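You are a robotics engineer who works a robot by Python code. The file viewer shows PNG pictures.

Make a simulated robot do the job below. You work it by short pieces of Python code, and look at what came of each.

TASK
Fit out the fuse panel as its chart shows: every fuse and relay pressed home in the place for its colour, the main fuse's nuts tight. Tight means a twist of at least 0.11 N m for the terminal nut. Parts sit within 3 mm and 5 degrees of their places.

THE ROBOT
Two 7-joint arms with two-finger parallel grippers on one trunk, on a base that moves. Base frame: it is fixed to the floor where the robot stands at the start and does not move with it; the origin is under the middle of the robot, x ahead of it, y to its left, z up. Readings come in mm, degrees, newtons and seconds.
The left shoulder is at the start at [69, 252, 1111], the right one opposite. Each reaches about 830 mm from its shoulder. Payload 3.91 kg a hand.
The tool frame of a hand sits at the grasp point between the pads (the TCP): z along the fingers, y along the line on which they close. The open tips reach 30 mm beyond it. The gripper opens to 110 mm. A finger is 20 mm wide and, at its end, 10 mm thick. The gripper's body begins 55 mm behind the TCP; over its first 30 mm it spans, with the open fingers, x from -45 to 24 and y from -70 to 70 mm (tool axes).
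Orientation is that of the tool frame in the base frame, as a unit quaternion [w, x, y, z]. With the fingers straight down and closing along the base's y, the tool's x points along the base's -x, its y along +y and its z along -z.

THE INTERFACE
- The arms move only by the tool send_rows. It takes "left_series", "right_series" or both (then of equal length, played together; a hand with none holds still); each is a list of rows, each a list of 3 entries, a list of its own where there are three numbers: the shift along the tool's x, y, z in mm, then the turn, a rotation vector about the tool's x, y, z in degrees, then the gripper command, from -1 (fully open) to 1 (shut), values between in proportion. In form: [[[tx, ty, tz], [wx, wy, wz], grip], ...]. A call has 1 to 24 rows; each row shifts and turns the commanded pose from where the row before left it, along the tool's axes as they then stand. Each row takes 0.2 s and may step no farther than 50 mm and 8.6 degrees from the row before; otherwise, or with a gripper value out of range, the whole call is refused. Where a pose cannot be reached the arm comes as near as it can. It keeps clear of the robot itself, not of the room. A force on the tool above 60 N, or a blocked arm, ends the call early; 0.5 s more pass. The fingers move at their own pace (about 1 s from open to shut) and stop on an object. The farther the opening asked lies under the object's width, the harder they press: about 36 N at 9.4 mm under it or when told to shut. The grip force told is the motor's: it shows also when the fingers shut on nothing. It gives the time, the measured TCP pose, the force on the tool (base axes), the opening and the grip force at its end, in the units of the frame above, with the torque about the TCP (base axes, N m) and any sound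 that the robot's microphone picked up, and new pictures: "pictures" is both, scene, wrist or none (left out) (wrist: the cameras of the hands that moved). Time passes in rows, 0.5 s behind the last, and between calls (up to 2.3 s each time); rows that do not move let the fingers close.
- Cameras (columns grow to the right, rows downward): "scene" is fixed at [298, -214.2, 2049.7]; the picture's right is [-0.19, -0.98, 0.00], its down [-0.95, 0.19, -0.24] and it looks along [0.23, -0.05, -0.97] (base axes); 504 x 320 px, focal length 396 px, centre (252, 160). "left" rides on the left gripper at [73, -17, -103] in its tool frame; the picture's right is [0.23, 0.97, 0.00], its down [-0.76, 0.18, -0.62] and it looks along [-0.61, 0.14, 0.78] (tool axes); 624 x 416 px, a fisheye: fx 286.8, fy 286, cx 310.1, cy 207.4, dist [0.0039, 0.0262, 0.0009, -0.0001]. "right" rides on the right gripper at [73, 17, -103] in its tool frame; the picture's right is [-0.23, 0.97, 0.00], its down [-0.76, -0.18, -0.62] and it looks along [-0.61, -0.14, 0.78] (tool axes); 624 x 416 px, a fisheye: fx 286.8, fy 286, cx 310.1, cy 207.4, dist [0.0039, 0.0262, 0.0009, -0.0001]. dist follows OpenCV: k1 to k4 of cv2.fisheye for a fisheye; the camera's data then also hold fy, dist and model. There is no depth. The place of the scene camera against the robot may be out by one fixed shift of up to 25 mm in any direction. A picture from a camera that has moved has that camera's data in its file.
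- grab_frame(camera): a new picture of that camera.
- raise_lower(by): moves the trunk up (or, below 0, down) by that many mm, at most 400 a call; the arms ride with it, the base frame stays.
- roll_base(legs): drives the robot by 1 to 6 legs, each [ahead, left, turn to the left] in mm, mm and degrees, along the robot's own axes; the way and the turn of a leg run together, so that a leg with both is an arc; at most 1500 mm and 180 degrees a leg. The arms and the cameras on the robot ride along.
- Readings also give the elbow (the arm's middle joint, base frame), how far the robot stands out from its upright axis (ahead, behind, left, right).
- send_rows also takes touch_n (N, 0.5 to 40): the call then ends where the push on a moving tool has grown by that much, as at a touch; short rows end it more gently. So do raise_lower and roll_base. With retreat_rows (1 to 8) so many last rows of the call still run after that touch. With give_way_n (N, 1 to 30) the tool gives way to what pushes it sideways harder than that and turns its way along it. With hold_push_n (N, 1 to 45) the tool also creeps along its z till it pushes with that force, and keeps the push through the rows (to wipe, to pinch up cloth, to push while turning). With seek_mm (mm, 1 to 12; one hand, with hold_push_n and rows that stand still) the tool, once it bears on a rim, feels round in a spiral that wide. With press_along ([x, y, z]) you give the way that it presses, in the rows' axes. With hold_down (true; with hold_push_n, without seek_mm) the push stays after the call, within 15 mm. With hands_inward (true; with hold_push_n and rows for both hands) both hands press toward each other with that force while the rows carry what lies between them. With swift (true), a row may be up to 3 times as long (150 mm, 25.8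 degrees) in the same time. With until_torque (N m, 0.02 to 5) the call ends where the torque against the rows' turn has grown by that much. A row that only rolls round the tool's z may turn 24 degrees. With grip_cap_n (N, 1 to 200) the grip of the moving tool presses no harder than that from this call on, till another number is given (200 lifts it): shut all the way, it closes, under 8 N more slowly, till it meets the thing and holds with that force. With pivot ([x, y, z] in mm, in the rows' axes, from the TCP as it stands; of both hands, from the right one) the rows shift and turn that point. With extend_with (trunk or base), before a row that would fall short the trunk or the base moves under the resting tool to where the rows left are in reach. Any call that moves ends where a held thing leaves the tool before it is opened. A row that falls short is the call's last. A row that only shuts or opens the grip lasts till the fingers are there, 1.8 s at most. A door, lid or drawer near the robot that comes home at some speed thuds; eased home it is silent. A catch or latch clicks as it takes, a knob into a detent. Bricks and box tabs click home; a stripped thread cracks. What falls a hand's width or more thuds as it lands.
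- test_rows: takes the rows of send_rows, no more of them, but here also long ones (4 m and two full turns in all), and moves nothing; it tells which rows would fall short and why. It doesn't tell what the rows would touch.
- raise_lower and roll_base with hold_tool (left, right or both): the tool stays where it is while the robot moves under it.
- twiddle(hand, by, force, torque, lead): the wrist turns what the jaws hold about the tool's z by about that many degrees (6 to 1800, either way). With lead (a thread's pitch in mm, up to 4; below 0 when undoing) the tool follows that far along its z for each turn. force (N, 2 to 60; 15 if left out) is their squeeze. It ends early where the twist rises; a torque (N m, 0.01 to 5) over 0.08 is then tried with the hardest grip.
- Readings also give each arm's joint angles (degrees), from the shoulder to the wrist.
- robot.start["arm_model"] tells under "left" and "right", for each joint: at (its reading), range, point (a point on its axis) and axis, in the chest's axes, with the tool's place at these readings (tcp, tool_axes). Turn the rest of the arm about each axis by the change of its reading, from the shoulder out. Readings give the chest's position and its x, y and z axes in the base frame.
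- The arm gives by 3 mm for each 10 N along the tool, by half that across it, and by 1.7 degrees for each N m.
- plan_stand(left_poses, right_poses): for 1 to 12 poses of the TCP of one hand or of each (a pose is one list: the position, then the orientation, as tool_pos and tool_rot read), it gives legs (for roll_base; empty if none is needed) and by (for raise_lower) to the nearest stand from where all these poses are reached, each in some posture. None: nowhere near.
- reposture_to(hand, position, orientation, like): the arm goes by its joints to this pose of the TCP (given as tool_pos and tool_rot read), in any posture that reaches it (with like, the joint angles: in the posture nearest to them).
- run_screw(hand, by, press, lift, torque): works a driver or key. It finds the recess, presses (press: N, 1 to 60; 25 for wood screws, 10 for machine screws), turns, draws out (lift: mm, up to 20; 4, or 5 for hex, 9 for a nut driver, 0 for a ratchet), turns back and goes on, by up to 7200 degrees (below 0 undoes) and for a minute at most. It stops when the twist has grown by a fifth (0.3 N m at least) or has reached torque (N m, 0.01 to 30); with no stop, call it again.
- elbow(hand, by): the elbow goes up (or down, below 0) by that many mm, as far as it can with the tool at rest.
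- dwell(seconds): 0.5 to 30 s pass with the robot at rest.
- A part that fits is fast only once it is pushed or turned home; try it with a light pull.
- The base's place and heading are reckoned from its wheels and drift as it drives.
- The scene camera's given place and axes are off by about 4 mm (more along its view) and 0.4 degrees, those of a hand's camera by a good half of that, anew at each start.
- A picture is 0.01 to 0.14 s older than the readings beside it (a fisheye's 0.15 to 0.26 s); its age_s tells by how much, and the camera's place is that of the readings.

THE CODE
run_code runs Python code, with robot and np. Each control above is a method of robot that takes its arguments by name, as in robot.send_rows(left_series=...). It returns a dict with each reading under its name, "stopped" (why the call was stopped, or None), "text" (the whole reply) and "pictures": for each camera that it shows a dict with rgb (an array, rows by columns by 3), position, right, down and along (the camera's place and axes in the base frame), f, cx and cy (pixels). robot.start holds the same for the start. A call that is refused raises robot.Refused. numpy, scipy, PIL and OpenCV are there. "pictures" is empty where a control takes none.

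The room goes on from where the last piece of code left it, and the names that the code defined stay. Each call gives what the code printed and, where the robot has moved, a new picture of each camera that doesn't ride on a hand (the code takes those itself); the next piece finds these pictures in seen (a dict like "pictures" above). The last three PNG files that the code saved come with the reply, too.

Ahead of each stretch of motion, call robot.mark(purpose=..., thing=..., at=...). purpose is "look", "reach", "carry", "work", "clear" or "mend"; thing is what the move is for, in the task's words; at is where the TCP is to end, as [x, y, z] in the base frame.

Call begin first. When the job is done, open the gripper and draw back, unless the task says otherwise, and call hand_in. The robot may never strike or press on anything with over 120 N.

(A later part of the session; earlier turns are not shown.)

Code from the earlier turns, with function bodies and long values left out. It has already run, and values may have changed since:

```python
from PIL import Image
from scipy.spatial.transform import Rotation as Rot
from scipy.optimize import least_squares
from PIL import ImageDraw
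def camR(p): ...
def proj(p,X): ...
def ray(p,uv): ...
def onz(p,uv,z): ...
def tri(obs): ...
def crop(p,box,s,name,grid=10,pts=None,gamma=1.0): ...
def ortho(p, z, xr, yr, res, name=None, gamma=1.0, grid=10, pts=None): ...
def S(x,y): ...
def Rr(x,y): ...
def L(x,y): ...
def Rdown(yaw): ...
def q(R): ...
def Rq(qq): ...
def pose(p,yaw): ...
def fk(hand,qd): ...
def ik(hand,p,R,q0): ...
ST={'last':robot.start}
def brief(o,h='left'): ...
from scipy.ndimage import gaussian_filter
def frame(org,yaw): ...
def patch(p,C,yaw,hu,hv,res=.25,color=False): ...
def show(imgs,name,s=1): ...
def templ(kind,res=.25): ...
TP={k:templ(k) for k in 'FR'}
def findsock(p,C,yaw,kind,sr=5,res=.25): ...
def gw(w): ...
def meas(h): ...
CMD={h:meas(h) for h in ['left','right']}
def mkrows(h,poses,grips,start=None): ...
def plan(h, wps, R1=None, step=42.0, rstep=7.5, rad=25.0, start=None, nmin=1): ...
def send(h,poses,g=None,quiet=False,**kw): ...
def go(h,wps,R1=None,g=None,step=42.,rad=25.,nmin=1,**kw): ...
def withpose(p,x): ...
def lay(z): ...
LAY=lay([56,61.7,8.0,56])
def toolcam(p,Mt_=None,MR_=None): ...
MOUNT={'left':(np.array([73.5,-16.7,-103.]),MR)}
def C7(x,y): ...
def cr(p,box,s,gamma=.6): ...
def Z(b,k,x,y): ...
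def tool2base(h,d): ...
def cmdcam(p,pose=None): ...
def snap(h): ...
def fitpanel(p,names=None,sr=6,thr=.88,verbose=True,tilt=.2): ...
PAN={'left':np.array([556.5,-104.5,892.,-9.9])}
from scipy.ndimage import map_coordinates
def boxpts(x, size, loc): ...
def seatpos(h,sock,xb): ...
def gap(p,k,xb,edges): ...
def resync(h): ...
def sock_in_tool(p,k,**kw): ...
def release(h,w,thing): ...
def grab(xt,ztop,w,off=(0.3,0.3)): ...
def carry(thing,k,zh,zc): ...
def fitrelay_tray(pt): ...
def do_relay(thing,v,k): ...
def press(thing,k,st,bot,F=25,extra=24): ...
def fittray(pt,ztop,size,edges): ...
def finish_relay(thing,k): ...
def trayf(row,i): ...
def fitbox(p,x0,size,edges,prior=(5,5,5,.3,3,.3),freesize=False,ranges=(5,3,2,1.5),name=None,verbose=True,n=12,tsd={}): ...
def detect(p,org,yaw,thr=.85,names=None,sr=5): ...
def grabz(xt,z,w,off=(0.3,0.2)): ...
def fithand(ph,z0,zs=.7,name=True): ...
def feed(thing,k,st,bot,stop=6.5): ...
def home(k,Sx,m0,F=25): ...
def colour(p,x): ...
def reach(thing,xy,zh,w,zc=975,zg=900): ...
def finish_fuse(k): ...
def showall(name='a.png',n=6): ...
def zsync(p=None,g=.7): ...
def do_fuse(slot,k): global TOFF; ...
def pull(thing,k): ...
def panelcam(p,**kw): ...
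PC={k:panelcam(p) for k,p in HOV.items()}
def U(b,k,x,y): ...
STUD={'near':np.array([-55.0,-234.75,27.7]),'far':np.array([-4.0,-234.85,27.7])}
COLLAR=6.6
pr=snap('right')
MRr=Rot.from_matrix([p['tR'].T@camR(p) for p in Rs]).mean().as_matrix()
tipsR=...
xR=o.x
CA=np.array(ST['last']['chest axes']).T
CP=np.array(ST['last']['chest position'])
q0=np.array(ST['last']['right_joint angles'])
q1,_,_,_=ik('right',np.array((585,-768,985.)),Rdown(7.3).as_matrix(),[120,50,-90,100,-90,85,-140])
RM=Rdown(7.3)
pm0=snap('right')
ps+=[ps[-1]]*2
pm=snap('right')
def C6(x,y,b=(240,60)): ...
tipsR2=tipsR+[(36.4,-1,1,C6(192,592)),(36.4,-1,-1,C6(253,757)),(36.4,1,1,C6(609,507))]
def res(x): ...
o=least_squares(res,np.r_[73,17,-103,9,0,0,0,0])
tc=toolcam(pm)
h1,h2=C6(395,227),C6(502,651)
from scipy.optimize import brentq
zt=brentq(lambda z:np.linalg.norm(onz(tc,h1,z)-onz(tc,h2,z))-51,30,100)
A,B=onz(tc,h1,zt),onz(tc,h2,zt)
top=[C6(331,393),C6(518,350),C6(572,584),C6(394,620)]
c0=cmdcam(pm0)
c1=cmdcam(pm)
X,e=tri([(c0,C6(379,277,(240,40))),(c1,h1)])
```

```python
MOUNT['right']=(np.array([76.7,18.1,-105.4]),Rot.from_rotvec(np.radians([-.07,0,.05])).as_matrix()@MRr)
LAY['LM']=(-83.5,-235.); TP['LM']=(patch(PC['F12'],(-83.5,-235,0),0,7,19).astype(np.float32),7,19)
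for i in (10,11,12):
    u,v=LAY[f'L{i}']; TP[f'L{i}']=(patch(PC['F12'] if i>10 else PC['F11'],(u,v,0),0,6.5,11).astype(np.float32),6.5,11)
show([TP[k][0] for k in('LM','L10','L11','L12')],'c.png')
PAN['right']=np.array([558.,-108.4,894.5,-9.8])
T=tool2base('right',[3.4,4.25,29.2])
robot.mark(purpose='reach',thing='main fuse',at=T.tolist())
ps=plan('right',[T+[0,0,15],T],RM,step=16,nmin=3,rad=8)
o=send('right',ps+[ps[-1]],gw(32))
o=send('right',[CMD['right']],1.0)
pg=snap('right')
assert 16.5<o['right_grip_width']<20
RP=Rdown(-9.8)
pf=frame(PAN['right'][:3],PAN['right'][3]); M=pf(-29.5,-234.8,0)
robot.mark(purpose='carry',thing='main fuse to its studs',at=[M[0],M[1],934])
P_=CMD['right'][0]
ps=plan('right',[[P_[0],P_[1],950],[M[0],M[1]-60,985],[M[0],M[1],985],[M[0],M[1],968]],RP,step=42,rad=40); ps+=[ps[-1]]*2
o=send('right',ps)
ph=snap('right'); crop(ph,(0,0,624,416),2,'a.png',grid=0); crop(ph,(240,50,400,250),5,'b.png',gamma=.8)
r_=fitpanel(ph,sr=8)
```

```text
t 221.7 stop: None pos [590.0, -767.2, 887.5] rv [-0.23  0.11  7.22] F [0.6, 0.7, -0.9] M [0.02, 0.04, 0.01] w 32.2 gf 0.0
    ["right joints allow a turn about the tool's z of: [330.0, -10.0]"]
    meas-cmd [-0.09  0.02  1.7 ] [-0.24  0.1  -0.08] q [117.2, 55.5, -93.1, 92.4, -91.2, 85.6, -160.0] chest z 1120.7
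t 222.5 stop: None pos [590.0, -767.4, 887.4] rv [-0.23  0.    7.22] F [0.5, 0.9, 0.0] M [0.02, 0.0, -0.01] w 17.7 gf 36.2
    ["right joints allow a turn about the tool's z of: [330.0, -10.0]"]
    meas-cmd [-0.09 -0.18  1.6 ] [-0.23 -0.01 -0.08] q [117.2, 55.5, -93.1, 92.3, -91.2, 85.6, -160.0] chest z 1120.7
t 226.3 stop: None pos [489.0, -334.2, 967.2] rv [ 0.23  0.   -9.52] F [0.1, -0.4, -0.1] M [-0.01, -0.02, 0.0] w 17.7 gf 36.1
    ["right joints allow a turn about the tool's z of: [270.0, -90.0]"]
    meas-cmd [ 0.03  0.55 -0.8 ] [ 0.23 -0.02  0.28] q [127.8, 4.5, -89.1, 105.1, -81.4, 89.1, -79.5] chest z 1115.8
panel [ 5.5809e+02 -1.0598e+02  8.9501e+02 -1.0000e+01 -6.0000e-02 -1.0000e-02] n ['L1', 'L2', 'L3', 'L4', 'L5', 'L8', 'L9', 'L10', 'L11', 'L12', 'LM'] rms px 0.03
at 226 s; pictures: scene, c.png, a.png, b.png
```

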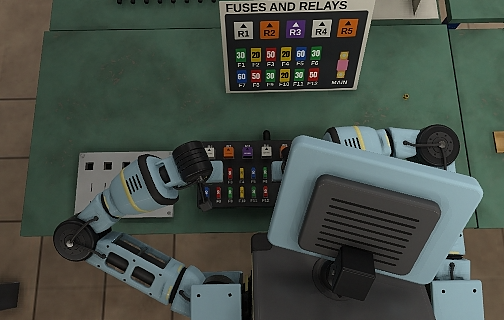

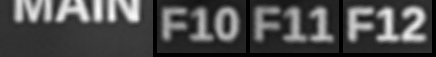

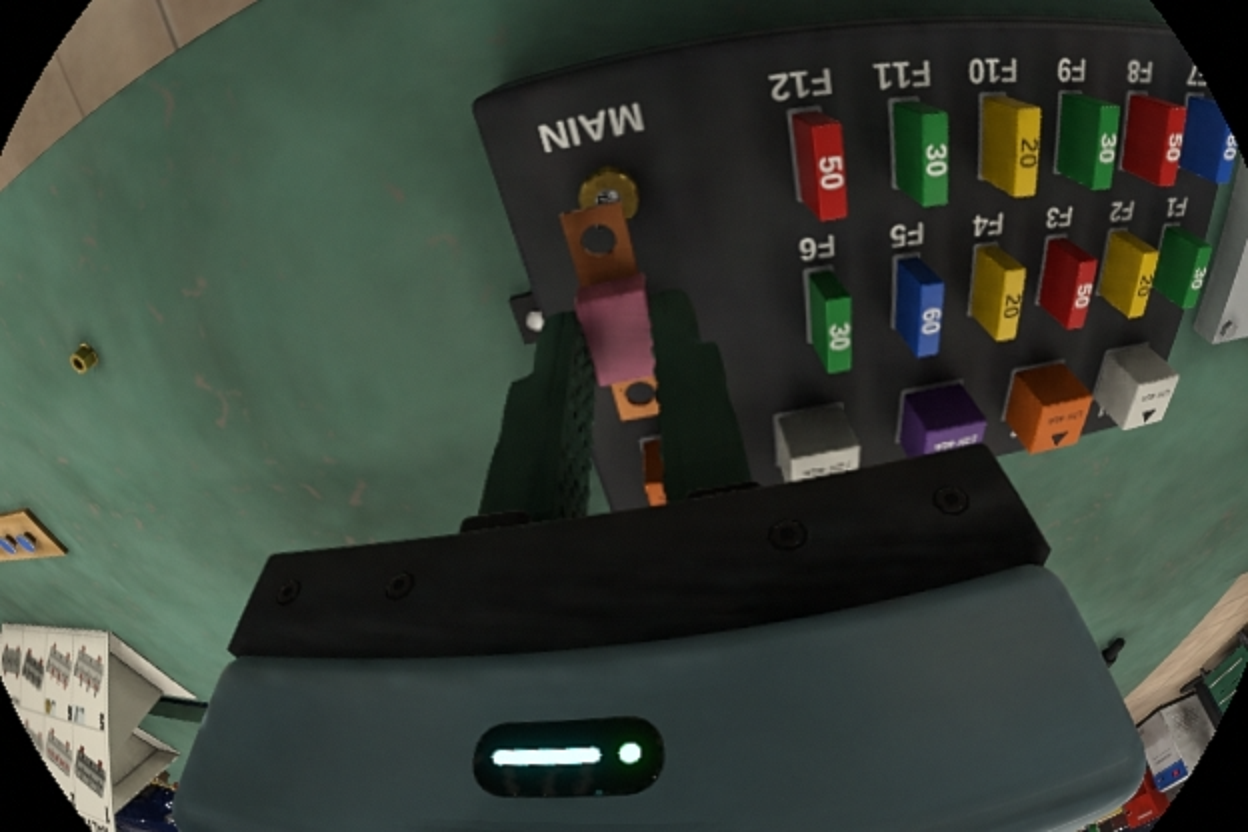

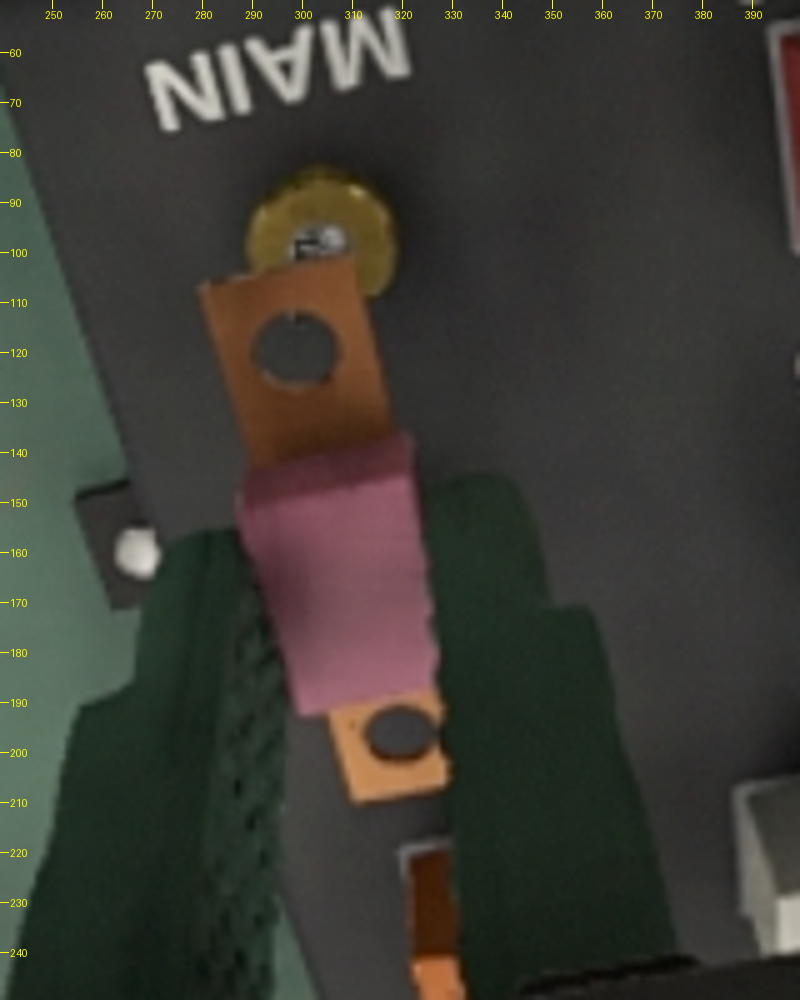

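```python
def fitcircle(c,C,r,angs=None,ranges=(3,2,1.5),sign=0,fixr=False):
    # circle in the plane z=C[2] of camera c's frame
    img=gaussian_filter(c['rgb'].astype(float),(.6,.6,0)); angs=np.radians(np.arange(0,360,10) if angs is None else angs)
    x=np.array([C[0],C[1],r],float)
    f=lambda y,a,dr=0:proj(c,np.c_[y[0]+(y[2]+dr)*np.cos(a),y[1]+(y[2]+dr)*np.sin(a),np.full(len(a),C[2])])
    for sr in ranges:
        uv=f(x,angs); d=f(x,angs+.01)-uv; d/=np.linalg.norm(d,axis=1)[:,None]; nn=np.c_[-d[:,1],d[:,0]]
        nn*=np.sign(((f(x,angs,.1)-uv)*nn).sum(1))[:,None]
        ss=np.arange(-sr-.5,sr+.51,.25); Q=uv[:,None]+ss[None,:,None]*nn[:,None]
        prof=np.stack([map_coordinates(img[...,k],[Q[...,1],Q[...,0]],order=3,prefilter=False) for k in range(3)],-1)
        dg=prof[:,2:]-prof[:,:-2]; g=np.linalg.norm(dg,axis=2) if np.isscalar(sign) else dg@np.array(sign,float); s2=ss[1:-1]
        A=[];UV=[];NN=[]
        for i in range(len(angs)):
            j=g[i].argmax()
            if j in(0,len(s2)-1): continue
            dj=.5*(g[i,j-1]-g[i,j+1])/(g[i,j-1]-2*g[i,j]+g[i,j+1]); A.append(angs[i]);UV.append(uv[i]+(s2[j]+dj*.25)*nn[i]);NN.append(nn[i])
        A,UV,NN=map(np.array,(A,UV,NN))
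        o=least_squares(lambda y:np.r_[((f(y,A)-UV)*NN).sum(1)/.3,(y[2]-r)*(100 if fixr else .01)],x,loss='soft_l1'); x=o.x
    return np.array([x[0],x[1],C[2]]),x[2],np.median(abs(o.fun[:-1]))*.3
tc=toolcam(ph)
def C5(x,y,b=(240,50)): return (b[0]+x/5-.5,b[1]+y/5-.5)
A,ra,e1=fitcircle(tc,onz(tc,C5(296,349),33),4.6,sign=(1,0,-1)); B,rb,e2=fitcircle(tc,onz(tc,C5(399,733),33),4.6,sign=(1,0,-1))
print(A.round(2),ra,e1,B.round(2),rb,e2,np.linalg.norm(A-B))
ua,ub=proj(tc,A)[0],proj(tc,B)[0]
zt=brentq(lambda z:np.linalg.norm(onz(tc,ua,z)-onz(tc,ub,z))-51,10,100); A,B=onz(tc,ua,zt),onz(tc,ub,zt); print(zt,A.round(2),B.round(2))
print('tab corners',[onz(tc,C5(*c),zt).round(1) for c in [(198,284),(353,254),(353,803)]])
tg=toolcam(pg); print('at grasp',fitcircle(tg,A,4.6,sign=(1,0,-1)),fitcircle(tg,B,4.6,sign=(1,0,-1)))
tm=toolcam(pm); print('on table',fitcircle(tm,onz(tm,h1,61.7),4.6,sign=(1,0,-1)),fitcircle(tm,onz(tm,h2,61.7),4.6,sign=(1,0,-1)))
def panel_in_tool(p,**kw):
    x,fs=fitpanel(p,**kw); P_,R=p['cmd']; Rw=Rot.from_rotvec(np.radians([x[4],x[5],0]))*Rot.from_euler('z',x[3],degrees=True)
    return (lambda X:R.inv().apply(x[:3]+Rw.apply(X)-P_)),x
g,x=panel_in_tool(ph); PAN['right']=x[:4].copy()
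print('studs',g(STUD['near']).round(2),g(STUD['far']).round(2),'collar',g([-55,-234.75,COLLAR]).round(2))
print('collar seen',fitcircle(tc,g([-55,-234.75,COLLAR]),9,angs=np.r_[np.arange(-110,-40,8),np.arange(40,111,8)],sign=(-1,-1,1),fixr=True))
```

```text
[26.43  0.5  33.  ] 4.215403507344085 0.21096042475197865 [-23.83   0.18  33.  ] 4.021888330885027 0.10836355219489438 50.25538558659805
35.050618726967 [25.68  0.24 35.05] [-25.32  -0.09  35.05]
tab corners [array([35.2, -7.7, 35.1]), array([34.5,  8.3, 35.1]), array([-34.5,  -8. ,  35.1])]
at grasp (array([25.66828398,  0.17733649, 35.05061873]), np.float64(4.324499155434061), np.float64(0.08781778563073324)) (array([-25.04577913,  -0.04597333,  35.05061873]), np.float64(4.014182378729132), np.float64(0.19053555380816195))
on table (array([28.88214152,  4.18734094, 61.7       ]), np.float64(4.354625634284041), np.float64(0.0395901930931769)) (array([-21.98938663,   4.11341715,  61.7       ]), np.float64(4.235371804603423), np.float64(0.04713880892603615))
panel [ 5.5809e+02 -1.0598e+02  8.9501e+02 -1.0000e+01 -6.0000e-02 -1.0000e-02] n ['L1', 'L2', 'L3', 'L4', 'L5', 'L8', 'L9', 'L10', 'L11', 'L12', 'LM'] rms px 0.03
studs [26.63  2.66 45.1 ] [-24.37   2.39  45.08] collar [26.62  2.64 66.2 ]
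collar seen (array([26.92115699,  2.56415099, 66.19854128]), np.float64(9.000422107974583), np.float64(0.12962132002538715))
at 226 s; pictures: none, as the robot has not moved
```

```python
Sx=tool2base('right',[1.05,2.4,30.2]); m0=meas('right')[0]-CMD['right'][0]
robot.mark(purpose='carry',thing='main fuse onto its studs',at=Sx.tolist())
o=send('right',[(Sx+[0,0,dz],RP) for dz in (27.5,25,22,19,15,10,5,1,-2,-5)],touch_n=5)
hgt=meas('right')[0]-m0-Sx; print('over seat',hgt.round(1))
if o['stopped']: CMD['right']=(Sx+[0,0,hgt[2]],RP)
pj=snap('right'); crop(pj,(240,50,400,250),5,'b.png',gamma=.8)
g,x=panel_in_tool(pj); print('collar in tool',g([-55,-234.75,COLLAR]).round(2))
pl=snap('left'); crop(pl,(30,20,150,160),7,'a.png',gamma=.8)
```

```text
t 228.7 stop: stopped in row 10 (right hand): the force on the tool changed by as much as was asked; the commanded pose now lies on the row's line, as far along as the tool got pos [486.6, -332.9, 939.5] rv [ 0.23 -0.11 -9.52] F [0.3, 0.4, 1.3] M [0.05, 0.02, 0.0] w 17.7 gf 35.9
    ["right joints allow a turn about the tool's z of: [270.0, -90.0]", "stopped in row 10 (right hand): the force on the tool changed by as much as was asked; the commanded pose now lies on the row's line, as far along as the tool got"]
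    meas-cmd [-1.74 -0.69  6.7 ] [ 0.22 -0.13  0.28] q [125.3, 4.0, -91.5, 105.7, -84.5, 87.1, -78.6] chest z 1115.7
over seat [-1.8 -1.2  2.5]
panel [ 5.5924e+02 -1.0578e+02  8.9487e+02 -1.0010e+01 -6.0000e-02 -1.0000e-02] n ['L1', 'L2', 'L3', 'L4', 'L8', 'L9', 'L10', 'L11', 'L12', 'LM'] rms px 0.04
collar in tool [24.54  0.66 38.6 ]
at 229 s; pictures: scene, b.png, a.png
```

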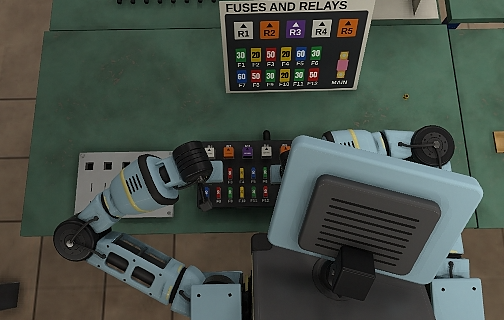

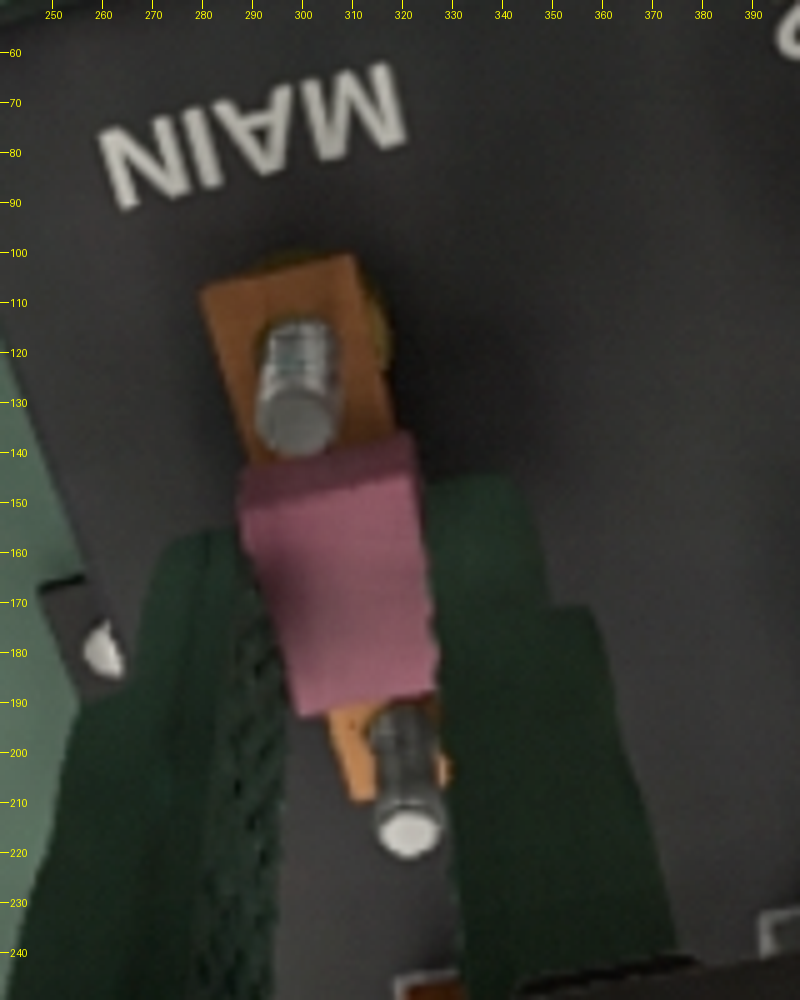

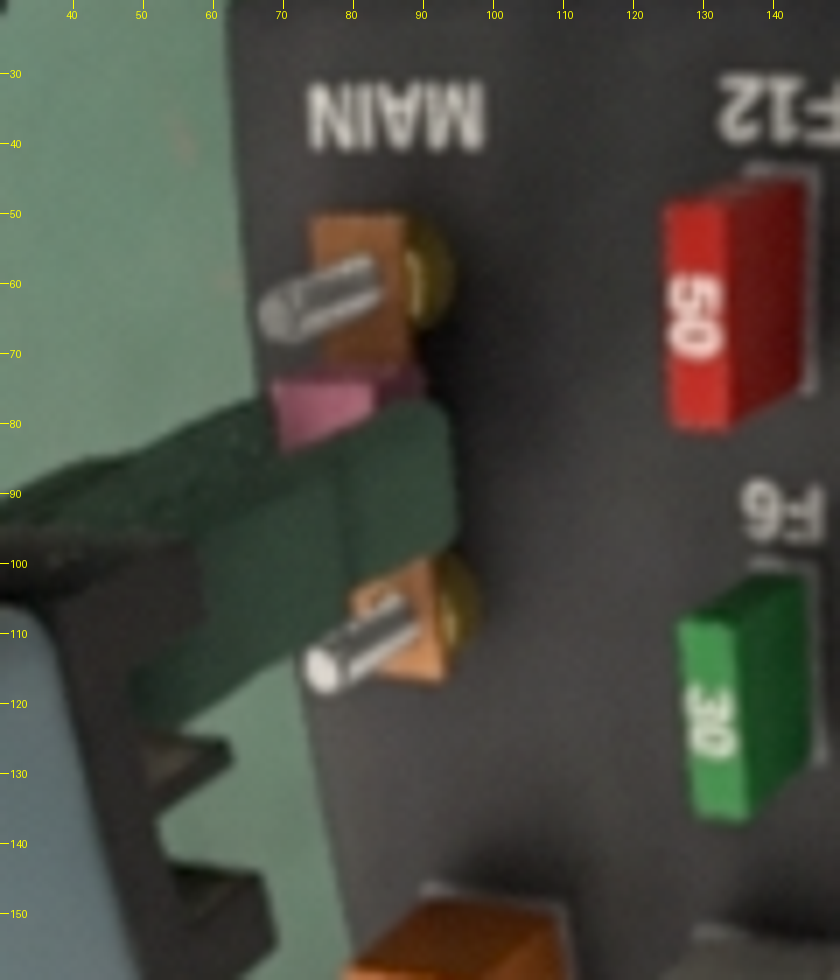

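```python
c=cmdcam(pr); c2=cmdcam(ph)
X,e=tri([(c,(597/2-.25,129.5/2-.25)),(c2,(79/2-.25,361/2-.25))]); print(X,e)
show([patch(c,(410,-658,862),0,15,15,.1,True),patch(c2,(410,-658,862),0,25,25,.166,True),patch(cmdcam(pm0),(700,-770,862),0,15,15,.1,True),patch(c,(700,-770,862),0,15,15,.1,True)],'a.png')
```

```text
[ 407.12400237 -657.73830454  858.47735436] [array([-0.2, -0.7]), array([0.4, 0.8])]
at 229 s; pictures: a.png
```

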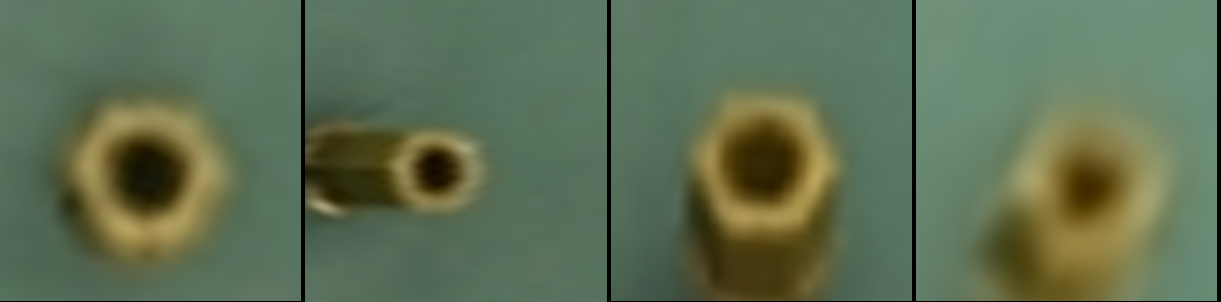

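```python
release('right',32,'main fuse on its studs')
RN=Rdown(-30)
robot.mark(purpose='reach',thing='near terminal nut',at=[407,-658,884])
P_=CMD['right'][0]
pa_=plan('right',[[P_[0],P_[1],980],[450,-480,975],[407.5,-657.7,950],[407.5,-657.7,915]],RP,step=42,rad=30)
n=len(pa_); ps=[(p_,Rdown(-9.8-20.2*np.clip((i-2)/(n-6),0,1))) for i,(p_,_) in enumerate(pa_)]; ps+=[ps[-1]]*2
o=send('right',ps,[gw(32)]*3+[gw(28)]*(len(ps)-3))
pn=snap('right'); crop(pn,(0,0,624,416),2,'a.png',grid=0); crop(pn,(265,100,365,200),10,'b.png',gamma=.8)
pl=snap('left'); crop(pl,(30,20,150,160),7,'c.png',gamma=.8)
```

```text
t 232.4 stop: None pos [408.7, -657.4, 913.5] rv [ -0.12   0.23 -29.8 ] F [-0.2, 0.5, -0.2] M [-0.04, -0.01, -0.02] w 27.6 gf 0.0
    ["right joints allow a turn about the tool's z of: [260.0, -80.0]"]
    meas-cmd [ 1.2  0.3 -1.5] [-0.05  0.25  0.2 ] q [119.9, 69.0, -91.6, 139.5, -90.4, 89.3, -89.4] chest z 1117.3
at 232 s; pictures: scene, a.png, b.png, c.png
```

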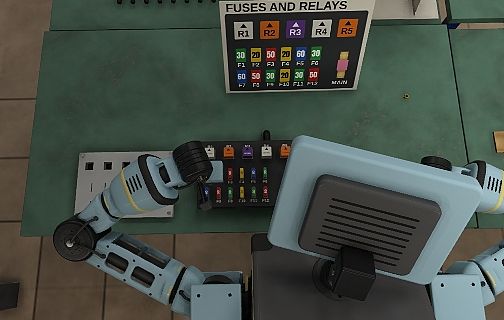

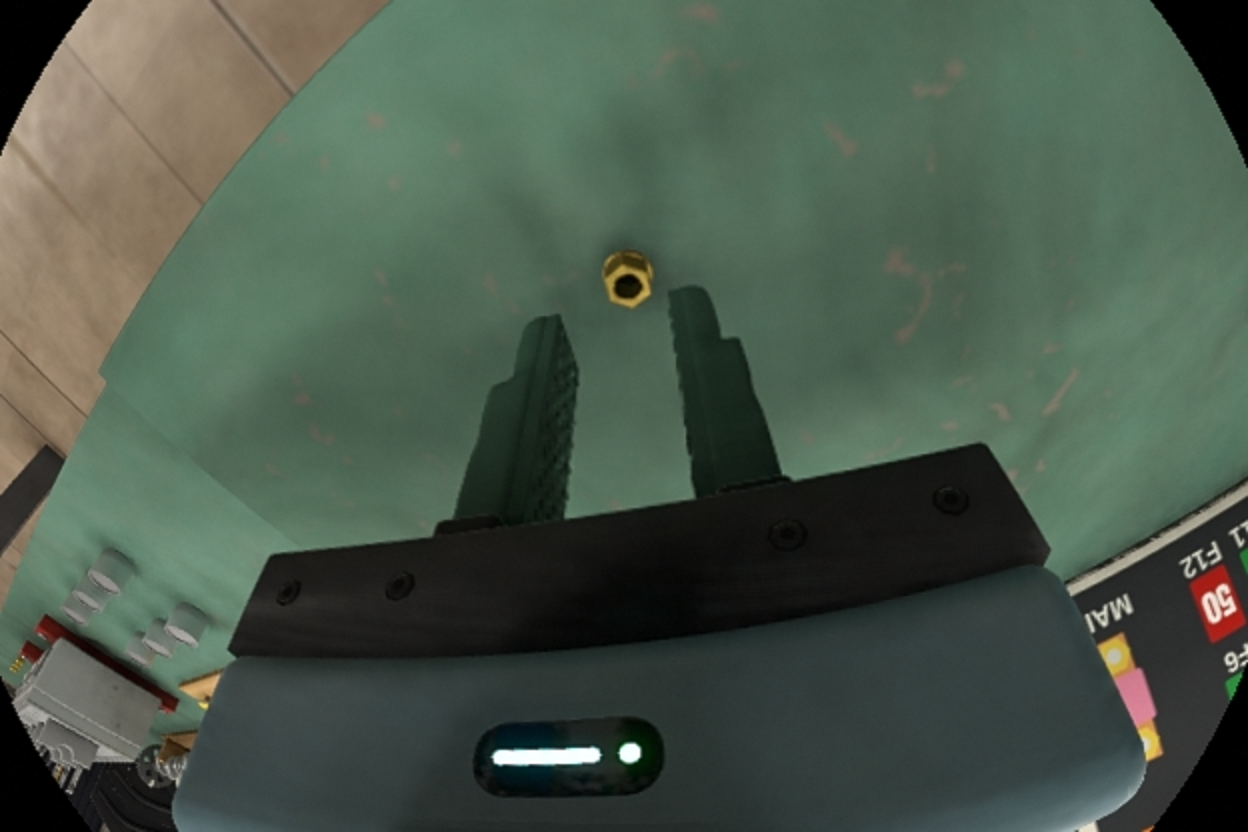

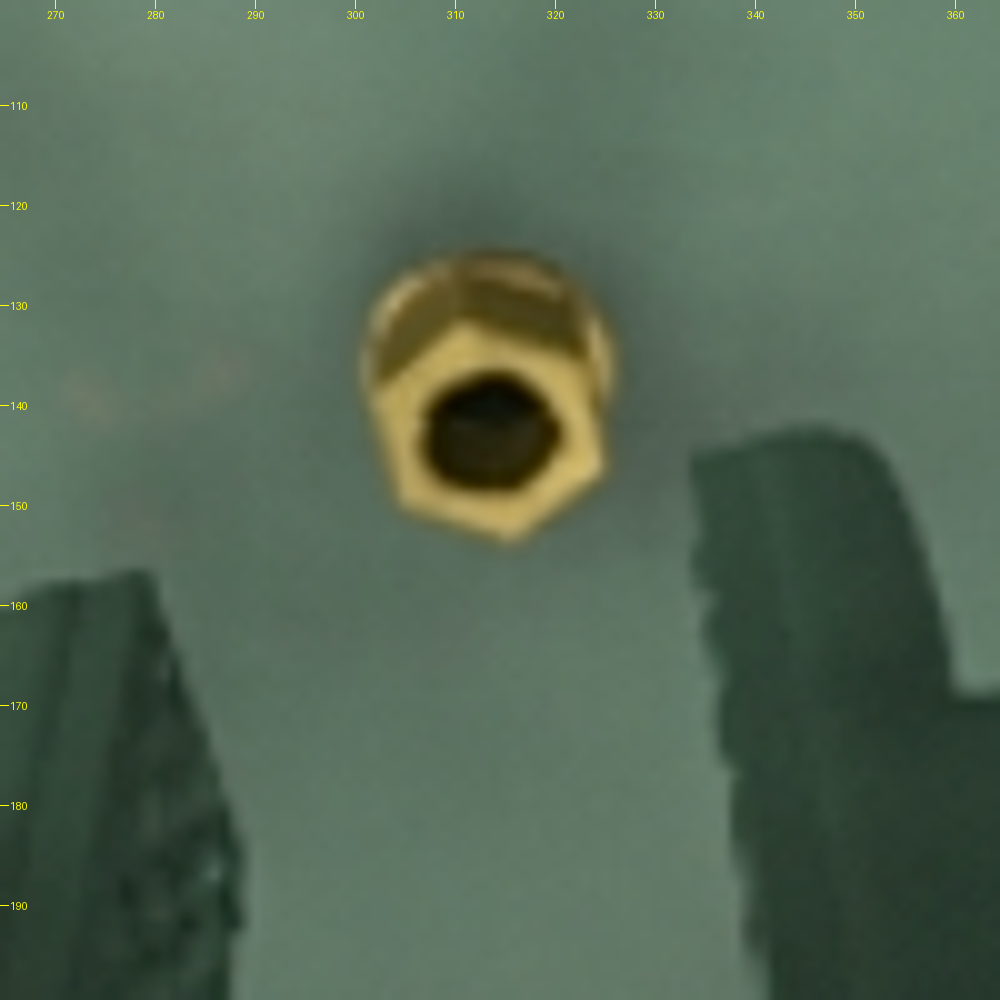

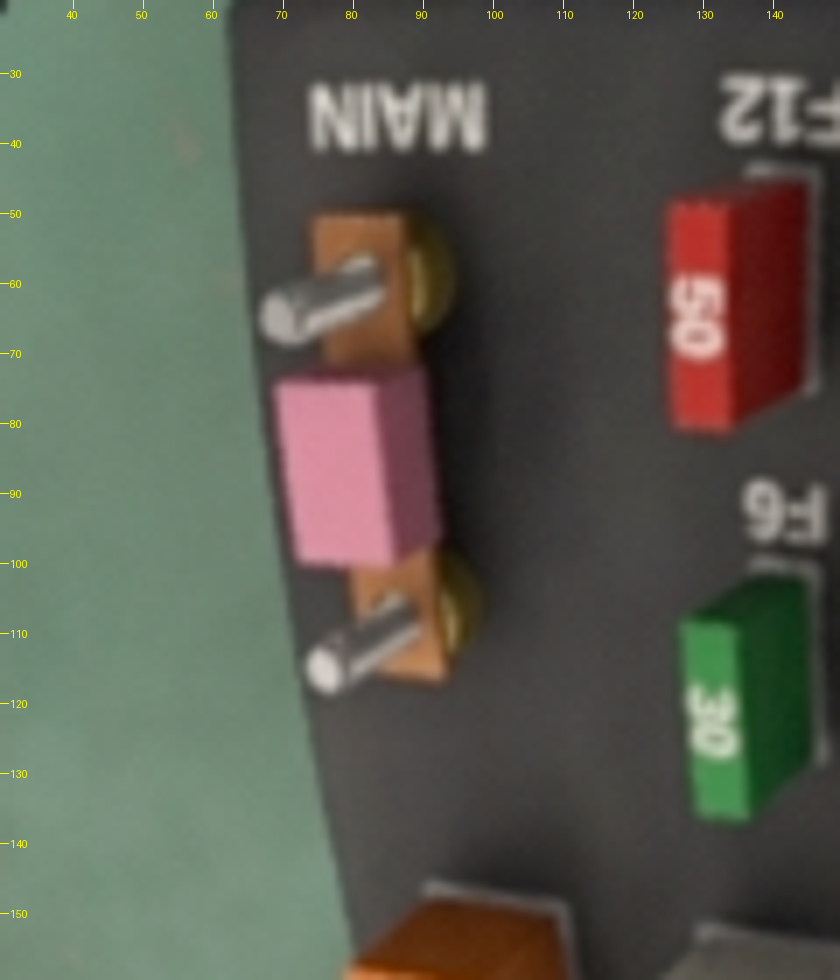

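```python
def C10(x,y,b=(265,100)): return (b[0]+x/10-.5,b[1]+y/10-.5)
tc=toolcam(pn)
hexc=[C10(*c) for c in [(465,320),(585,358),(607,470),(512,545),(400,503),(373,394)]]
for z in (44,47,50,53):
    X=np.array([onz(tc,c,z) for c in hexc]); m=X.mean(0); d=X-m
    print(z,m.round(2),'AF',(np.linalg.norm(d,axis=1).mean()*np.sqrt(3)).round(2),'ang',((np.degrees(np.arctan2(d[:,1],d[:,0]))+30)%60-30).round(1))
    for H in (12,14,16):
        C,r_,e=fitcircle(tc,[m[0],m[1],z+H],8,angs=np.arange(-95,96,8),sign=(-1,0,1)); print('    H',H,(C-m).round(2),round(r_,2),round(e,2))
PAN['left']=np.array([558,-108.4,894.6,-9.86]); cl=panelcam(pl); cr_=panelcam(pj)
def C7b(x,y): return (30+x/7-.5,20+y/7-.5)
for nm,a,b in [('body near top R',C7b(373,379),C5(414,474)),('body near top L',C7b(272,380),C5(239,511)),('tab corner',C7b(404,214),C5(353,255)),('tab corner2',C7b(310,214),C5(200,290))]:
    X,e=tri([(cl,a),(cr_,b)]); print(nm,X.round(1),e)
```

```text
44 [ 6.48  3.68 44.  ] AF 12.44 ang [1.6 1.5 2.7 3.2 2.1 3.5]
    H 12 [-1.29 -0.33 12.  ] 7.79 0.13
    H 14 [-2.18 -0.52 14.  ] 7.88 0.13
    H 16 [-3.06 -0.7  16.  ] 7.98 0.13
47 [ 5.07  3.39 47.  ] AF 12.69 ang [1.6 1.5 2.7 3.2 2.1 3.5]
    H 12 [-1.21 -0.32 12.  ] 7.93 0.13
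    H 14 [-2.1 -0.5 14. ] 8.03 0.13
    H 16 [-2.98 -0.68 16.  ] 8.12 0.13
50 [ 3.66  3.1  50.  ] AF 12.94 ang [1.6 1.5 2.7 3.2 2.1 3.5]
    H 12 [-1.13 -0.3  12.  ] 8.08 0.13
    H 14 [-2.01 -0.49 14.  ] 8.17 0.13
    H 16 [-2.9  -0.67 16.  ] 8.27 0.13
53 [ 2.25  2.81 53.  ] AF 13.19 ang [1.6 1.5 2.7 3.2 2.1 3.5]
    H 12 [-1.05 -0.29 12.  ] 8.22 0.13
    H 14 [-1.93 -0.47 14.  ] 8.32 0.13
    H 16 [-2.82 -0.65 16.  ] 8.41 0.13
panel [ 5.5770e+02 -1.0711e+02  8.9455e+02 -9.8400e+00 -9.0000e-02  2.0000e-02] n ['L1', 'L2', 'L3', 'L4', 'L5', 'L6', 'L7', 'L8', 'L9', 'L10', 'L11', 'L12', 'LM'] rms px 0.03
panel [ 5.5924e+02 -1.0578e+02  8.9487e+02 -1.0010e+01 -6.0000e-02 -1.0000e-02] n ['L1', 'L2', 'L3', 'L4', 'L8', 'L9', 'L10', 'L11', 'L12', 'LM'] rms px 0.04
body near top R [ -44.3 -225.7   19.9] [array([-0.1,  0.3]), array([-0. , -0.7])]
body near top L [ -44.2 -243.9   20.6] [array([ 0., -0.]), array([0. , 0.1])]
tab corner [ -64.8 -227.3    8.8] [array([-0.1,  0.3]), array([-0.1, -0.6])]
tab corner2 [ -65.2 -243.    10.7] [array([-0. ,  0.2]), array([-0. , -0.3])]
at 232 s; pictures: none, as the robot has not moved
```

```python
def drawnut(c,top,H,ang,b,s_=12,fl=1.5,rf=8.1):
    im=Image.fromarray(cr(c,b,s_,.8)); d=ImageDraw.Draw(im); a=np.radians(np.arange(0,361,60)+ang); t=np.radians(np.arange(0,361,10))
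    for pts,col in [(np.c_[7.5*np.cos(a),7.5*np.sin(a),0*a],'cyan'),(np.c_[rf*np.cos(t),rf*np.sin(t),0*t-H],'red')]:
        uv=(proj(c,top+pts)-b[:2]+.5)*s_; d.line(uv.ravel().tolist(),fill=col)
    return np.array(im)
cA=cmdcam(ph); cB=cmdcam(pm0); cC=cmdcam(pn)
ims=[]
for c,uv,z in [(cA,(39.3,180.6),862),(cB,(319.1,214.8),862)]:
    top=onz(c,uv,z); top,r_,e=fitcircle(c,top,4,sign=(1,1,0)); print(top.round(1),r_,e)
    u=proj(c,top)[0].astype(int); b=(u[0]-16,u[1]-20,u[0]+16,u[1]+12)
    ims+= [drawnut(c,top,H,30,b) for H in (11,14)]
show(ims,'a.png')
pjn=pj
```

```text
[ 406.7 -654.9  862. ] 3.4392944309753553 0.027216694952590156
[ 698.7 -770.2  862. ] 3.7899457353121355 0.047134377081578326
at 232 s; pictures: a.png
```

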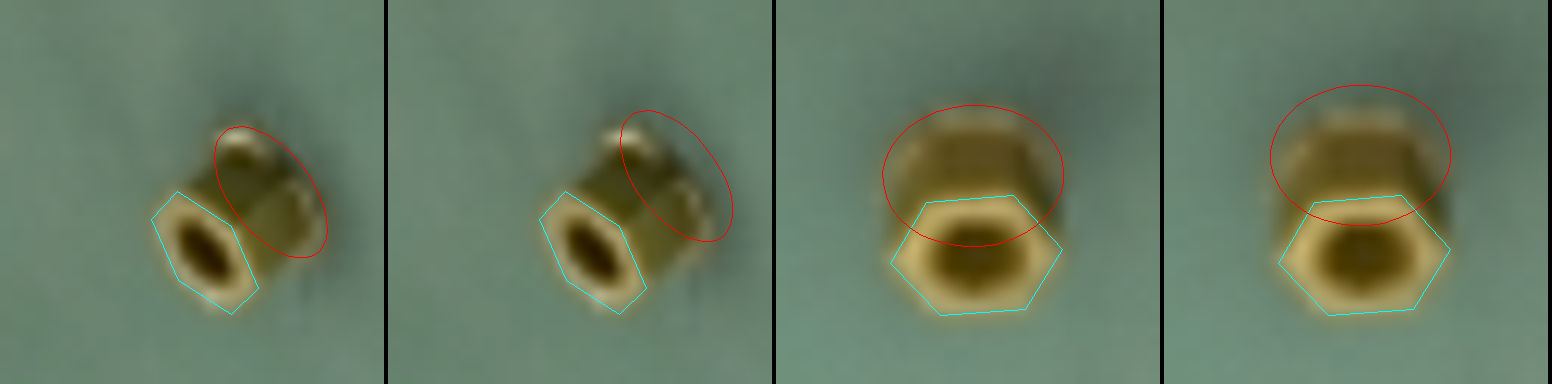

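```python
T=tool2base('right',[2.7,2.9,28]); RN=Rdown(-32.3)
robot.mark(purpose='reach',thing='near terminal nut',at=T.tolist())
ps=plan('right',[T+[0,0,15],T],RN,step=16,nmin=3,rad=8)
o=send('right',ps+[ps[-1]]*2,gw(24))
pg0=snap('right')
o=send('right',[CMD['right']],1.0,grip_cap_n=25)
pg=snap('right')
show([cr(pg0,(270,120,350,210),7,.8),cr(pg,(270,120,350,210),7,.8)],'c.png')
assert 11<o['right_grip_width']<14
pf=frame(PAN['right'][:3],PAN['right'][3]); M=pf(*STUD['near'][:2])
robot.mark(purpose='carry',thing='terminal nut to the near stud',at=[M[0],M[1],957])
P_=CMD['right'][0]
ps=plan('right',[[P_[0],P_[1],950],[M[0],M[1]-60,988],[M[0],M[1],988],[M[0],M[1],972]],RP,step=42,rad=40); ps+=[ps[-1]]*2
o=send('right',ps)
ph=snap('right'); crop(ph,(0,0,624,416),2,'a.png',grid=0); crop(ph,(265,100,365,200),10,'b.png',gamma=.7)
g,x=panel_in_tool(ph); print(g(STUD['near']))
```

```text
t 233.5 stop: None pos [407.0, -654.6, 886.7] rv [  0.    -0.12 -32.05] F [0.9, 0.0, -0.1] M [0.04, 0.0, 0.03] w 24.0 gf 0.1
    ["right joints allow a turn about the tool's z of: [250.0, -80.0]"]
    meas-cmd [ 0.39 -0.76 -0.3 ] [-0.03 -0.11  0.25] q [117.5, 68.2, -95.6, 139.7, -96.0, 85.9, -85.9] chest z 1117.9
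t 234.5 stop: None pos [407.3, -654.2, 887.2] rv [  0.     0.   -32.16] F [-0.1, 0.5, 3.1] M [-0.06, -0.05, -0.02] w 12.2 gf 19.6
    ["right joints allow a turn about the tool's z of: [250.0, -80.0]"]
    meas-cmd [ 0.69 -0.36  0.2 ] [0.   0.   0.14] q [117.5, 68.2, -95.5, 139.6, -95.8, 86.1, -86.0] chest z 1117.9
t 237.5 stop: None pos [462.2, -327.4, 971.9] rv [ 0.23  0.11 -9.64] F [-0.3, 0.2, 0.7] M [0.0, 0.0, 0.0] w 12.2 gf 19.6
    ["right joints allow a turn about the tool's z of: [260.0, -90.0]"]
    meas-cmd [-0.98  0.22 -0.1 ] [0.24 0.09 0.16] q [127.5, 3.3, -87.9, 108.9, -81.2, 89.6, -74.3] chest z 1118.1
panel [ 5.5881e+02 -1.0559e+02  8.9572e+02 -9.9200e+00  2.0000e-02 -1.0000e-01] n ['L1', 'L2', 'L3', 'L4', 'L5', 'L7', 'L8', 'L9', 'L10', 'L11', 'L12', 'LM'] rms px 0.02
[-0.90433848  0.41509773 48.83717099]
at 238 s; pictures: scene, c.png, a.png, b.png
```

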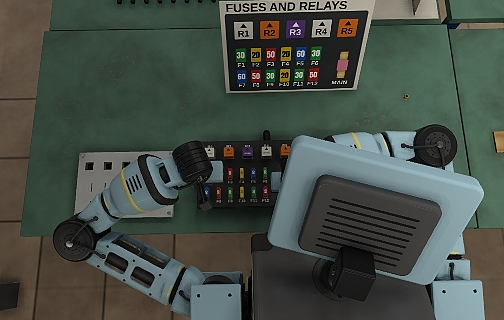

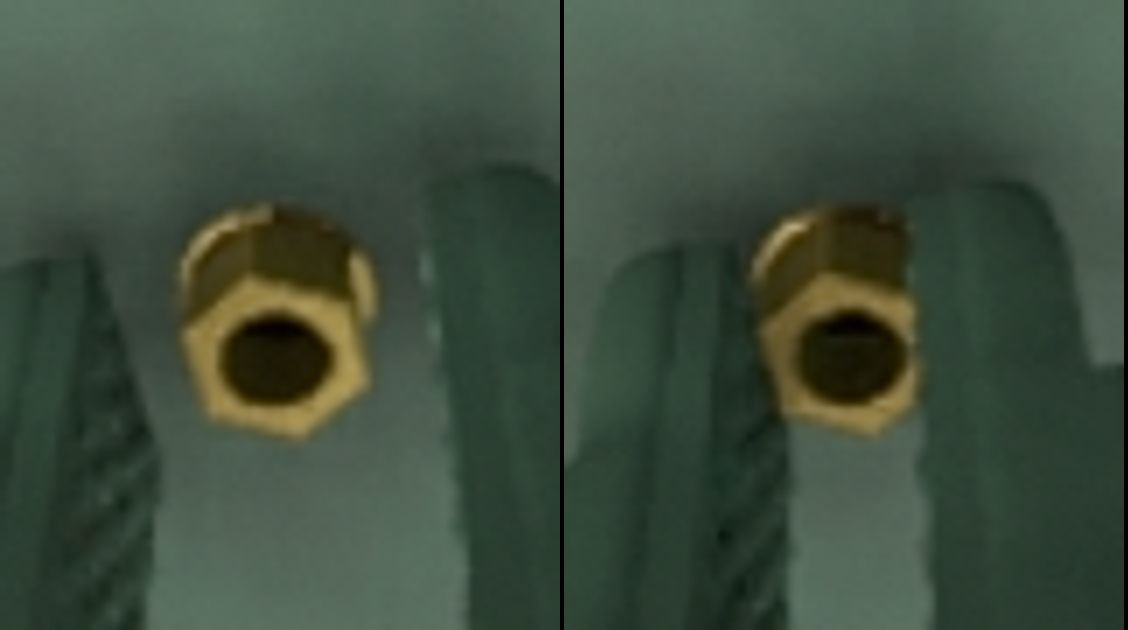

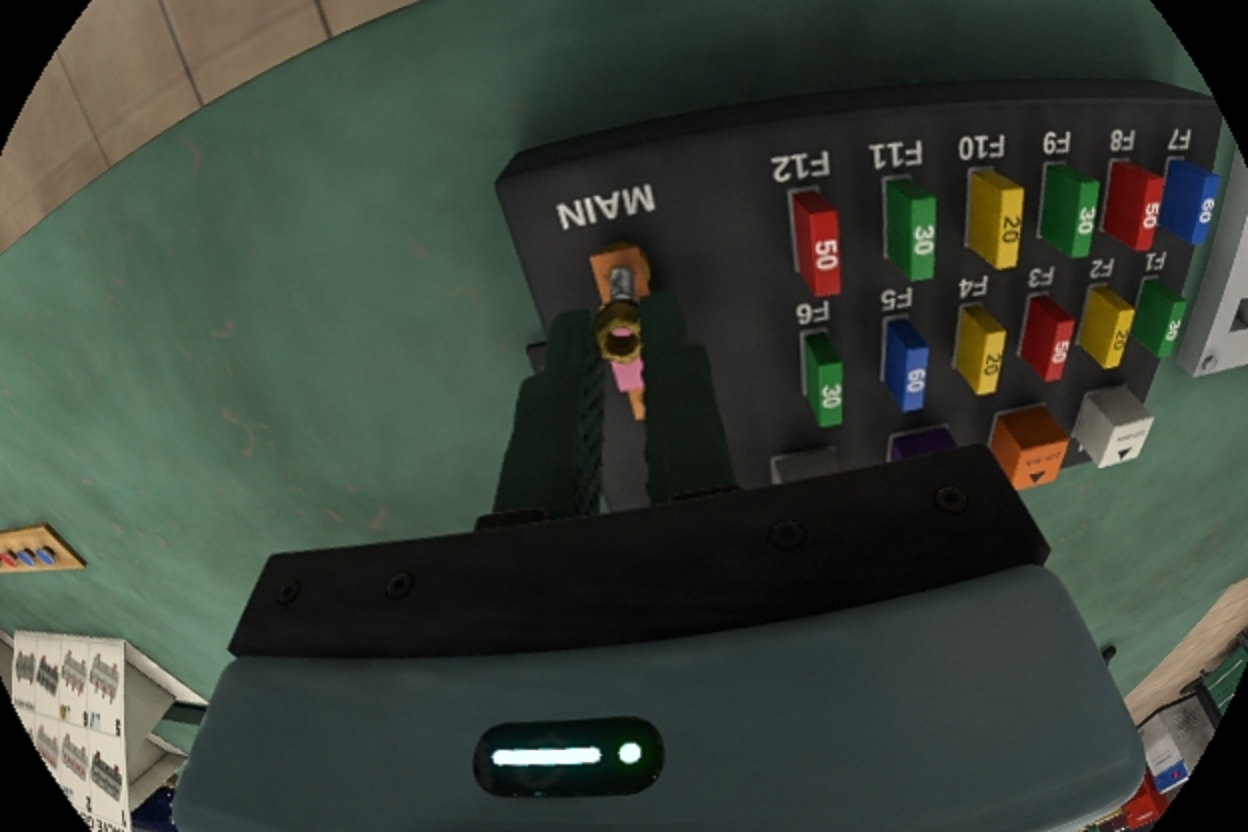

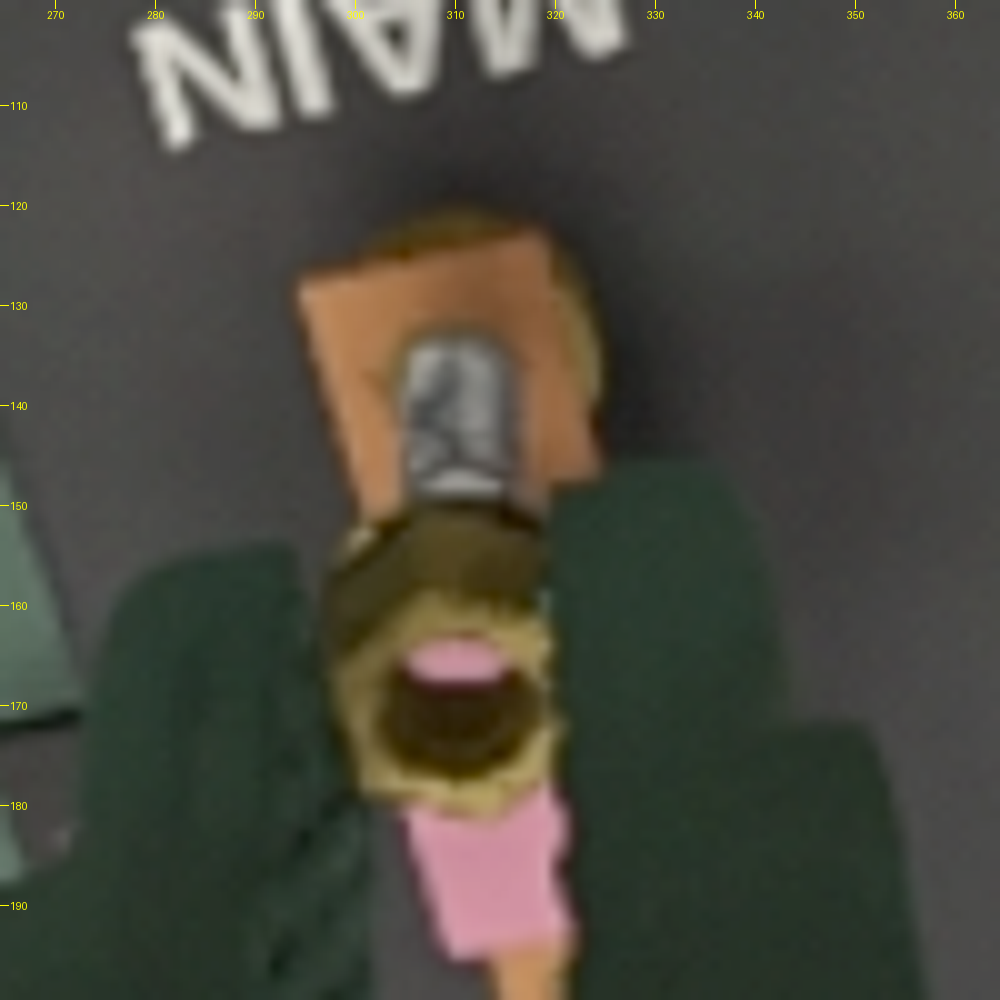

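```python
def fithex(c,C,ang,af=13.,faces=range(6),ranges=(2.5,2,1.5),fixz=False,sign=(-1,-.7,0)):
    img=gaussian_filter(c['rgb'].astype(float),(.5,.5,0))@np.array(sign,float); x=np.r_[C,ang].astype(float); z0=C[2]
    def P(y,F,T,dr=0):
        a=np.radians(y[3]+30+60*F); return proj(c,np.c_[y[0]+(af/2+dr)*np.cos(a)-T*np.sin(a),y[1]+(af/2+dr)*np.sin(a)+T*np.cos(a),np.full(len(F),y[2])])
    F=np.repeat(list(faces),6); T=np.tile(np.linspace(-2.5,2.5,6),len(list(faces)))
    for sr in ranges:
        uv=P(x,F,T); d=P(x,F,T+.05)-uv; d/=np.linalg.norm(d,axis=1)[:,None]; nn=np.c_[-d[:,1],d[:,0]]; nn*=np.sign(((P(x,F,T,.1)-uv)*nn).sum(1))[:,None]
        ss=np.arange(-sr-.5,sr+.51,.25); Q=uv[:,None]+ss[None,:,None]*nn[:,None]
        prof=map_coordinates(img,[Q[...,1],Q[...,0]],order=3,prefilter=False); g_=prof[:,2:]-prof[:,:-2]; j=g_.argmax(1); ok=(j>0)&(j<g_.shape[1]-1); j=np.clip(j,1,g_.shape[1]-2); i=np.arange(len(j))
        dj=.5*(g_[i,j-1]-g_[i,j+1])/(g_[i,j-1]-2*g_[i,j]+g_[i,j+1]-1e-9); UV=uv+(ss[1:-1][j]+dj*.25)[:,None]*nn
        o=least_squares(lambda y:np.r_[(((P(y,F,T)-UV)*nn).sum(1)/.3)[ok],(y[2]-z0)*(100 if fixz else .05)],x,loss='soft_l1'); x=o.x
    return x,np.median(abs(o.fun[:-1]))*.3
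print('hover',fithex(toolcam(pn),[3.5,3,51],2.4))
print('open ',fithex(toolcam(pg0),[0,0,24.5],0))
for nm,p in [('hover',pn),('open',pg0),('shut',pg),('over stud',ph)]:
    t=toolcam(p); C=[3.2,3,52] if nm=='hover' else [0,0,25]
    print(nm,fitcircle(t,C,4.1,sign=(1,1,0),angs=np.arange(0,360,10) if nm!='over stud' else np.arange(70,291,10)))
t=toolcam(ph); print(fithex(t,[0,0,25],0,fixz=True,faces=[0,2,3,5]))
print('bore bottom far edge',[fitcircle(t,[0,0,25+H],4.1,sign=(-1,-1,-1),angs=np.arange(150,211,6),fixr=True)[0].round(2) for H in (9,10,11,12)])
pl=snap('left'); crop(pl,(30,20,130,130),9,'c.png',gamma=.7)
```

```text
hover (array([ 0.69712496,  2.41905598, 56.16246004,  0.45675475]), np.float64(0.1691023176602831))
open  (array([-2.61860465, -1.19369454, 29.1425591 , -1.10406844]), np.float64(0.16108705816087202))
hover (array([ 2.58346625,  2.85025837, 52.        ]), np.float64(4.194879618692706), np.float64(0.11210313313231707))
open (array([-0.3238858 , -0.62990628, 25.        ]), np.float64(4.258242336752472), np.float64(0.12617675283947208))
shut (array([-0.27587996,  0.16824162, 25.        ]), np.float64(4.217631183464743), np.float64(0.10004879299297727))
over stud (array([-4.32058745e-01, -1.76363128e-02,  2.50000000e+01]), np.float64(4.236574594154766), np.float64(0.07950613074619939))
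(array([-0.45651638,  0.24940748, 25.00020199, -3.85850907]), np.float64(0.2788894391422043))
bore bottom far edge [array([ 0.3,  0.7, 34. ]), array([-0.28,  0.58, 35.  ]), array([-0.86,  0.46, 36.  ]), array([-1.43,  0.34, 37.  ])]
at 238 s; pictures: c.png
```

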